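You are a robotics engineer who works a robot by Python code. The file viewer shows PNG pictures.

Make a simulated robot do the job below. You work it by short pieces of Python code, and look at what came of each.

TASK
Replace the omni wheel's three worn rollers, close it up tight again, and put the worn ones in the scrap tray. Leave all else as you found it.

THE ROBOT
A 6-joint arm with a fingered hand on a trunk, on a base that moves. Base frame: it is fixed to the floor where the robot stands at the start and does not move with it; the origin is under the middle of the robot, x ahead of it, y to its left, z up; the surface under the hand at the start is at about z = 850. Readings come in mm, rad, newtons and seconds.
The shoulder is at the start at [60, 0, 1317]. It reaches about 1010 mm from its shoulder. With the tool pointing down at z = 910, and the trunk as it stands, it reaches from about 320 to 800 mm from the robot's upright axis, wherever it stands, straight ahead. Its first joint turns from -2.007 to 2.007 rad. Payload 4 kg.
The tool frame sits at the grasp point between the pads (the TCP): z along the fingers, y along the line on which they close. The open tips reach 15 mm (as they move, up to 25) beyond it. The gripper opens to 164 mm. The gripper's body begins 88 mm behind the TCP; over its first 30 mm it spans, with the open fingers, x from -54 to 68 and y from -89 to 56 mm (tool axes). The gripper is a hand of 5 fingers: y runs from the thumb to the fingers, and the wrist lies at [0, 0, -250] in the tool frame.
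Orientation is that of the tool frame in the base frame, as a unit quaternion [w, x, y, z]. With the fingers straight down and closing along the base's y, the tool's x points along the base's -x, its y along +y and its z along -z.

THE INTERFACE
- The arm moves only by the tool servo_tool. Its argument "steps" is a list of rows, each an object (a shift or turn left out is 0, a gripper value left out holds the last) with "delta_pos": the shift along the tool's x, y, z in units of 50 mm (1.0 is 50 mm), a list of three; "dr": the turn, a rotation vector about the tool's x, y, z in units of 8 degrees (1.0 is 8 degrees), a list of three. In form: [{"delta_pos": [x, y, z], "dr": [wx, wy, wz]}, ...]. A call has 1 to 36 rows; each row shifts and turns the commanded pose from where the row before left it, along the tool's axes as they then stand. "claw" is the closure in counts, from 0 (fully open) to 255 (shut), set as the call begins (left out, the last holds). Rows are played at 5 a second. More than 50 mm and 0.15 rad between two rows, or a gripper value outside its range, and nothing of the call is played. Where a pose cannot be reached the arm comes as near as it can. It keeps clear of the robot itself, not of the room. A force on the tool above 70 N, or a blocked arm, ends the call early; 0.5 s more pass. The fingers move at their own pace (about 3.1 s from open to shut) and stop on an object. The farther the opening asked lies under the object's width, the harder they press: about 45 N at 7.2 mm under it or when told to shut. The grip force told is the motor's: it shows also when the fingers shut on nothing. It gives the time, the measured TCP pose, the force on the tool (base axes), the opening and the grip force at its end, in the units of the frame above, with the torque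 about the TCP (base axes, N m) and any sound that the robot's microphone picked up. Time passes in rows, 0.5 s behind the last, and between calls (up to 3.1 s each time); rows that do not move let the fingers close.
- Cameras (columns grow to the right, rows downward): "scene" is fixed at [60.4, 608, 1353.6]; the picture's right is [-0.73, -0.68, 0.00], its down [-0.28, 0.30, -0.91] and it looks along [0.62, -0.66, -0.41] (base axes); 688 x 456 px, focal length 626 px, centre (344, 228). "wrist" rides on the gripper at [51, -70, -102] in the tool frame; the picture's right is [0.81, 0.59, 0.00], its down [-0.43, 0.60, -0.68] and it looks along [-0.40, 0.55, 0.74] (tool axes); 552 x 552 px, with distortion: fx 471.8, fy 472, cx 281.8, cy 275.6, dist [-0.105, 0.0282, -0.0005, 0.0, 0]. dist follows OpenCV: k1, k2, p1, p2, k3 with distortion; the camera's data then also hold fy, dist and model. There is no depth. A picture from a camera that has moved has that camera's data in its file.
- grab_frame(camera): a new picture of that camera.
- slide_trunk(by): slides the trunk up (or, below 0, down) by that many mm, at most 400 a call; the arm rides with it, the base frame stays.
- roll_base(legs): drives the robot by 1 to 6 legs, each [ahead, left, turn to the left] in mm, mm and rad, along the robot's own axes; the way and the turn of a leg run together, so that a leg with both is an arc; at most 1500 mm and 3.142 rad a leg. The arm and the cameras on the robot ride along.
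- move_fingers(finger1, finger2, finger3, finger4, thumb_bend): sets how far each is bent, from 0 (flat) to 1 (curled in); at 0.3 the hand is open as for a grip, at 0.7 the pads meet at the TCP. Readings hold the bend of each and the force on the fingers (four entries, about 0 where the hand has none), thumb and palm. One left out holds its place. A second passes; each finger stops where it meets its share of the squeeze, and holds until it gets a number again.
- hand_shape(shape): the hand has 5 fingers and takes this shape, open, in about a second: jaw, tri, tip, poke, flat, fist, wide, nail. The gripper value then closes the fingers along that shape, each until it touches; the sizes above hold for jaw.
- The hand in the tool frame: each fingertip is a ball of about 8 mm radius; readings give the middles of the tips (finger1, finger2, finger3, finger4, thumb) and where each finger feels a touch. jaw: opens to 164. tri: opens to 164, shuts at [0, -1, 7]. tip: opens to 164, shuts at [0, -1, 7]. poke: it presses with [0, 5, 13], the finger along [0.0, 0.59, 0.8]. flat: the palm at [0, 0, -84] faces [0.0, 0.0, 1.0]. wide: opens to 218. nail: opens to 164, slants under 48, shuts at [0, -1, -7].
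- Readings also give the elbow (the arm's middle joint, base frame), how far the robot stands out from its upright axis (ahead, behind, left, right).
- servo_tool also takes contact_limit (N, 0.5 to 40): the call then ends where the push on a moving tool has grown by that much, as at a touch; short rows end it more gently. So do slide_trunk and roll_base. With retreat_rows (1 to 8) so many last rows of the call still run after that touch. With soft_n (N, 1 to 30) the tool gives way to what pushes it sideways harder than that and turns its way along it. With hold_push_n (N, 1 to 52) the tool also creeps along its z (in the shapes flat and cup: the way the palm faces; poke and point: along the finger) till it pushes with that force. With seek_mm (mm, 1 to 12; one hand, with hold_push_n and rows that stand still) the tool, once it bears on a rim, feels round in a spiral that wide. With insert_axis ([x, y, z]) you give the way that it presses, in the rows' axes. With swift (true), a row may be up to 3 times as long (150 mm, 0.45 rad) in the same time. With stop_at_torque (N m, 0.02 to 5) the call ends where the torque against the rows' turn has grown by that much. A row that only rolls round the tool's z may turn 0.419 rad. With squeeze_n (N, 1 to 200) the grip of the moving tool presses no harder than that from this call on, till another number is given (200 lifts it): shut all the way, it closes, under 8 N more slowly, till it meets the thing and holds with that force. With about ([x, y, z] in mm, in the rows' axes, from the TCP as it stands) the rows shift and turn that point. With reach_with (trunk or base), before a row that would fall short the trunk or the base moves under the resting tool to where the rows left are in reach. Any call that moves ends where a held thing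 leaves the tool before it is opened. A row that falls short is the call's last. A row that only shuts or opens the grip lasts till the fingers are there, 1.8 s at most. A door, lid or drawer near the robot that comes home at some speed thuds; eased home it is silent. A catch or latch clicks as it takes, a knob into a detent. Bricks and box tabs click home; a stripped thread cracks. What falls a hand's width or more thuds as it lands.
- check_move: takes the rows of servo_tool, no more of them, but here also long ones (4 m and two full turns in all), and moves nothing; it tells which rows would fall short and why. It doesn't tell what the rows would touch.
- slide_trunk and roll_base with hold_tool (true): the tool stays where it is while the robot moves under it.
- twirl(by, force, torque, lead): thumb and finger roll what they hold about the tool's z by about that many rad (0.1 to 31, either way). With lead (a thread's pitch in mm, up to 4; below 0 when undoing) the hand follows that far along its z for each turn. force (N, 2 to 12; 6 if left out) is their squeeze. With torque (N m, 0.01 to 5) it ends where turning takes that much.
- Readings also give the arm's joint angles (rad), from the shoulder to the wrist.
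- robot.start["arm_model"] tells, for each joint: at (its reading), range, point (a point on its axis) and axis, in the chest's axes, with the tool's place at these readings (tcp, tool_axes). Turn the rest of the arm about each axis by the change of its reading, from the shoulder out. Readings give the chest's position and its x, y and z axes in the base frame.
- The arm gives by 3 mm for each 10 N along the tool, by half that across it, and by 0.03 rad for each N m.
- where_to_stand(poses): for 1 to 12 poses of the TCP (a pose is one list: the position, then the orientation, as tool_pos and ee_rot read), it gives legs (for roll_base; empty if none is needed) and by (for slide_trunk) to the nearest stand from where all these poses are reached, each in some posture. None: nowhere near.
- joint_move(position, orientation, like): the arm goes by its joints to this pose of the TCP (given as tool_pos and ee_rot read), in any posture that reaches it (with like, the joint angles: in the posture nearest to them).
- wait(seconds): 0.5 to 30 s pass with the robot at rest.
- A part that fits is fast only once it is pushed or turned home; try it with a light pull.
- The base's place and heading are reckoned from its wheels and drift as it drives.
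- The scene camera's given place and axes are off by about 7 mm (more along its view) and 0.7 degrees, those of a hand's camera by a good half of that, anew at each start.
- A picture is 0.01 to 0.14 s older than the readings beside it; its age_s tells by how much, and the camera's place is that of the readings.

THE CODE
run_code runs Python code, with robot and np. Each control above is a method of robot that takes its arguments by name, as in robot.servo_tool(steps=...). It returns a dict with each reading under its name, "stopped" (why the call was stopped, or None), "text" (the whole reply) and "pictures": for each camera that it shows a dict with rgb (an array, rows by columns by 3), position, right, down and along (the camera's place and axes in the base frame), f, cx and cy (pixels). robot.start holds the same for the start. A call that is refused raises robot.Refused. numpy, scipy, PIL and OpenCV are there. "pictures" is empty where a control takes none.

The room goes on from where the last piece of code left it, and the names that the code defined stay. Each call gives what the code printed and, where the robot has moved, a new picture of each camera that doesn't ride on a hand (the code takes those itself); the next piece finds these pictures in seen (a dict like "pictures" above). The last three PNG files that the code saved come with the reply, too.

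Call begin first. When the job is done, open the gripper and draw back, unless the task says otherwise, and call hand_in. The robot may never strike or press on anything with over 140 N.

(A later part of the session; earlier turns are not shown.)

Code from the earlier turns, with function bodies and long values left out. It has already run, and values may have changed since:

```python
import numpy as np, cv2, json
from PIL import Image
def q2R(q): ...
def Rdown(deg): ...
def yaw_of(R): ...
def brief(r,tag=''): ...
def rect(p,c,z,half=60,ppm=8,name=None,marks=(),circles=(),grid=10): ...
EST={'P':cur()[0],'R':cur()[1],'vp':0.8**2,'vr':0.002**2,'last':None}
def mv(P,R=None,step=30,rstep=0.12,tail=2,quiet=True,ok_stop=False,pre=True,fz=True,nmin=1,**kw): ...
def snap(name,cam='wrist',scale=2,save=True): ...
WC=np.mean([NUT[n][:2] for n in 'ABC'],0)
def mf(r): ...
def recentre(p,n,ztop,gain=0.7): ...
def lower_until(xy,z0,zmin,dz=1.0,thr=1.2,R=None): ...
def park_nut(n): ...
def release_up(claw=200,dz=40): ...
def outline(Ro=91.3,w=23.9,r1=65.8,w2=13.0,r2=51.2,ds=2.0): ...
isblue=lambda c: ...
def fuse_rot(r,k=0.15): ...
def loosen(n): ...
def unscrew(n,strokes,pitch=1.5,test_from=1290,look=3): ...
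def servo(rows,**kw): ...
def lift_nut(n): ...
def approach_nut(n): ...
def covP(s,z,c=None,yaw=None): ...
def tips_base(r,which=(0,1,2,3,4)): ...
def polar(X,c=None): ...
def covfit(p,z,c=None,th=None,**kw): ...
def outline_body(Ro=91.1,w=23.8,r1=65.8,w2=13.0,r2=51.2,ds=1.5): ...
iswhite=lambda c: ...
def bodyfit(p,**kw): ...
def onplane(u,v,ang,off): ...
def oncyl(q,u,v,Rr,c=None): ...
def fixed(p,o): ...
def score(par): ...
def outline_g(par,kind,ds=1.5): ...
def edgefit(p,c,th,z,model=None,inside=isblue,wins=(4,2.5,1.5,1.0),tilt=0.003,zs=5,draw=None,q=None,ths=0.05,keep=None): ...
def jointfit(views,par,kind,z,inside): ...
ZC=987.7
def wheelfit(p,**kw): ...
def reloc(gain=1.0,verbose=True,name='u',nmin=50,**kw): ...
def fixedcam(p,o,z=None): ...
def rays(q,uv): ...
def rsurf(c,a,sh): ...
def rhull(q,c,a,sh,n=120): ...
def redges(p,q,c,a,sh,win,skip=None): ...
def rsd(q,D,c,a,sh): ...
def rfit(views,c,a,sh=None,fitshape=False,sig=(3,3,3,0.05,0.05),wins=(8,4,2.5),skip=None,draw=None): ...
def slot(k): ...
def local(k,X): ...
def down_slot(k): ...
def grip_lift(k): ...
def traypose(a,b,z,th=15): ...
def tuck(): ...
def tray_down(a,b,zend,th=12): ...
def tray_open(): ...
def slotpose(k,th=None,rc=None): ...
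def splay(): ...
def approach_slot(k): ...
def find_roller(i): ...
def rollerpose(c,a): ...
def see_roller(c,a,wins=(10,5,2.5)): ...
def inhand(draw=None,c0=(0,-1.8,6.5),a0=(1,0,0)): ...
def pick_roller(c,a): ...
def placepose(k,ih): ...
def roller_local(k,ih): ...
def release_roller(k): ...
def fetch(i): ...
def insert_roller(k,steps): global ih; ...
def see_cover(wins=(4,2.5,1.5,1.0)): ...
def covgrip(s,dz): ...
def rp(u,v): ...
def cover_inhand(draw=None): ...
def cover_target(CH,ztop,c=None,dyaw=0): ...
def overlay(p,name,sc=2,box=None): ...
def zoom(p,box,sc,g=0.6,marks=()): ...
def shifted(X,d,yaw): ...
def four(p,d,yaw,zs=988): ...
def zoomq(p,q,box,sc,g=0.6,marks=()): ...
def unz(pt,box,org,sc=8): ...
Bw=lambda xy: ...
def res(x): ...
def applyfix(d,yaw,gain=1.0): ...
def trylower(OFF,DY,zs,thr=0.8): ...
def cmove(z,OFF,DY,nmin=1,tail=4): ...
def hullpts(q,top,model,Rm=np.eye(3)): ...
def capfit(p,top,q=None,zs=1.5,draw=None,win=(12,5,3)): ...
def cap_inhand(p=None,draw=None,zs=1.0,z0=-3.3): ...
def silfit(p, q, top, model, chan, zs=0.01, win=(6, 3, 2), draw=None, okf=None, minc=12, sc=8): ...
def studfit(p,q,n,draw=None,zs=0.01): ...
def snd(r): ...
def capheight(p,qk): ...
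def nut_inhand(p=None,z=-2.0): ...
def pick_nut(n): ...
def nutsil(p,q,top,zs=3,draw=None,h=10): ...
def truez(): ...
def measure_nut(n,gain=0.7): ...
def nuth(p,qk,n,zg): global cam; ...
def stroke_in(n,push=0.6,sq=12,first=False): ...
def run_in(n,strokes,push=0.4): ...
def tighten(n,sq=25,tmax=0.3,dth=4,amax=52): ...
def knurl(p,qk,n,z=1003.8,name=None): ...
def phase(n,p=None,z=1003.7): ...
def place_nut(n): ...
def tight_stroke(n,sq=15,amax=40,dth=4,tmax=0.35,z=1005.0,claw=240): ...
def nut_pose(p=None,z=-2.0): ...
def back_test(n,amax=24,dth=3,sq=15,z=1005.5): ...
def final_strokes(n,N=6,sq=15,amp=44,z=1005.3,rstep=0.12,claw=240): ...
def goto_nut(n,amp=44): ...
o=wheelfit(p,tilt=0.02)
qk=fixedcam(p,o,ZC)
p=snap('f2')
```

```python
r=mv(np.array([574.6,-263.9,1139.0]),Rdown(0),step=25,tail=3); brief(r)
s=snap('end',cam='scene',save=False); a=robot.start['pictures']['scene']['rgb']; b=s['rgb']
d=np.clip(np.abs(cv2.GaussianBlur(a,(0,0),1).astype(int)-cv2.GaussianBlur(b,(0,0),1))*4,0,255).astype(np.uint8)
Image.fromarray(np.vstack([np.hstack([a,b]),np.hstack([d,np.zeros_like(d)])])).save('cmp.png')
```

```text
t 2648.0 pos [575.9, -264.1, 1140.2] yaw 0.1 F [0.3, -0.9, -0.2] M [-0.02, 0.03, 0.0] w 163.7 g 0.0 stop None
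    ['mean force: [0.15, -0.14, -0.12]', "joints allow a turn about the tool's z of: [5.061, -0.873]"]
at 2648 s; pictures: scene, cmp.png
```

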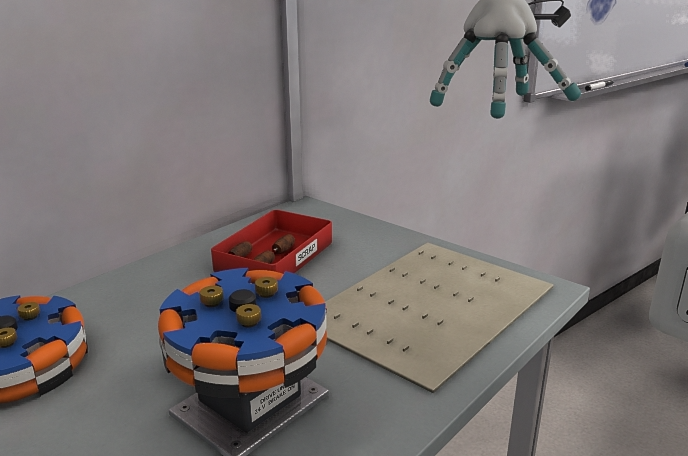

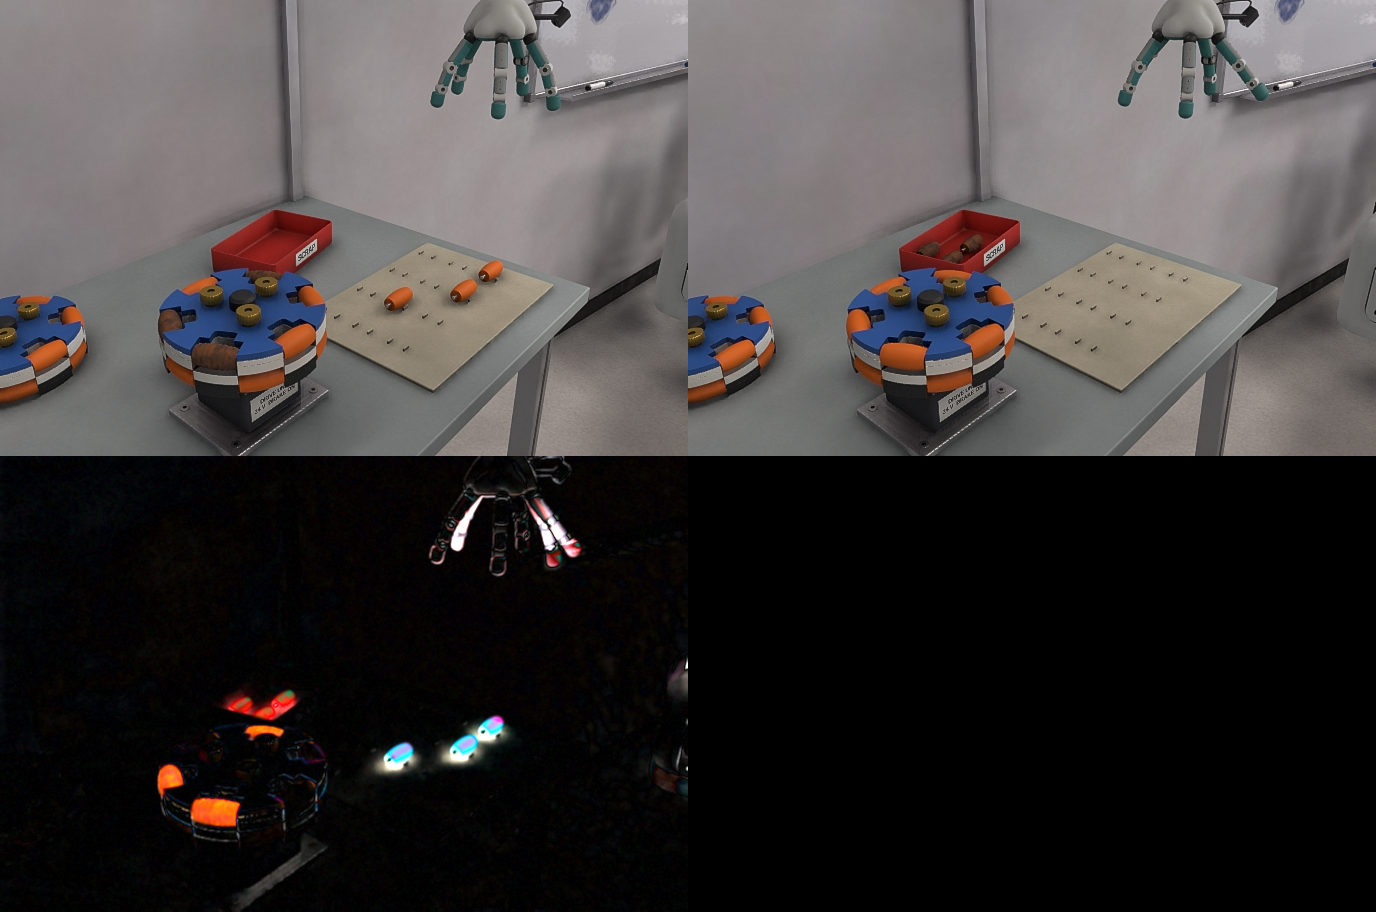

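Request:
hand_in()

```text
Handed in.
```

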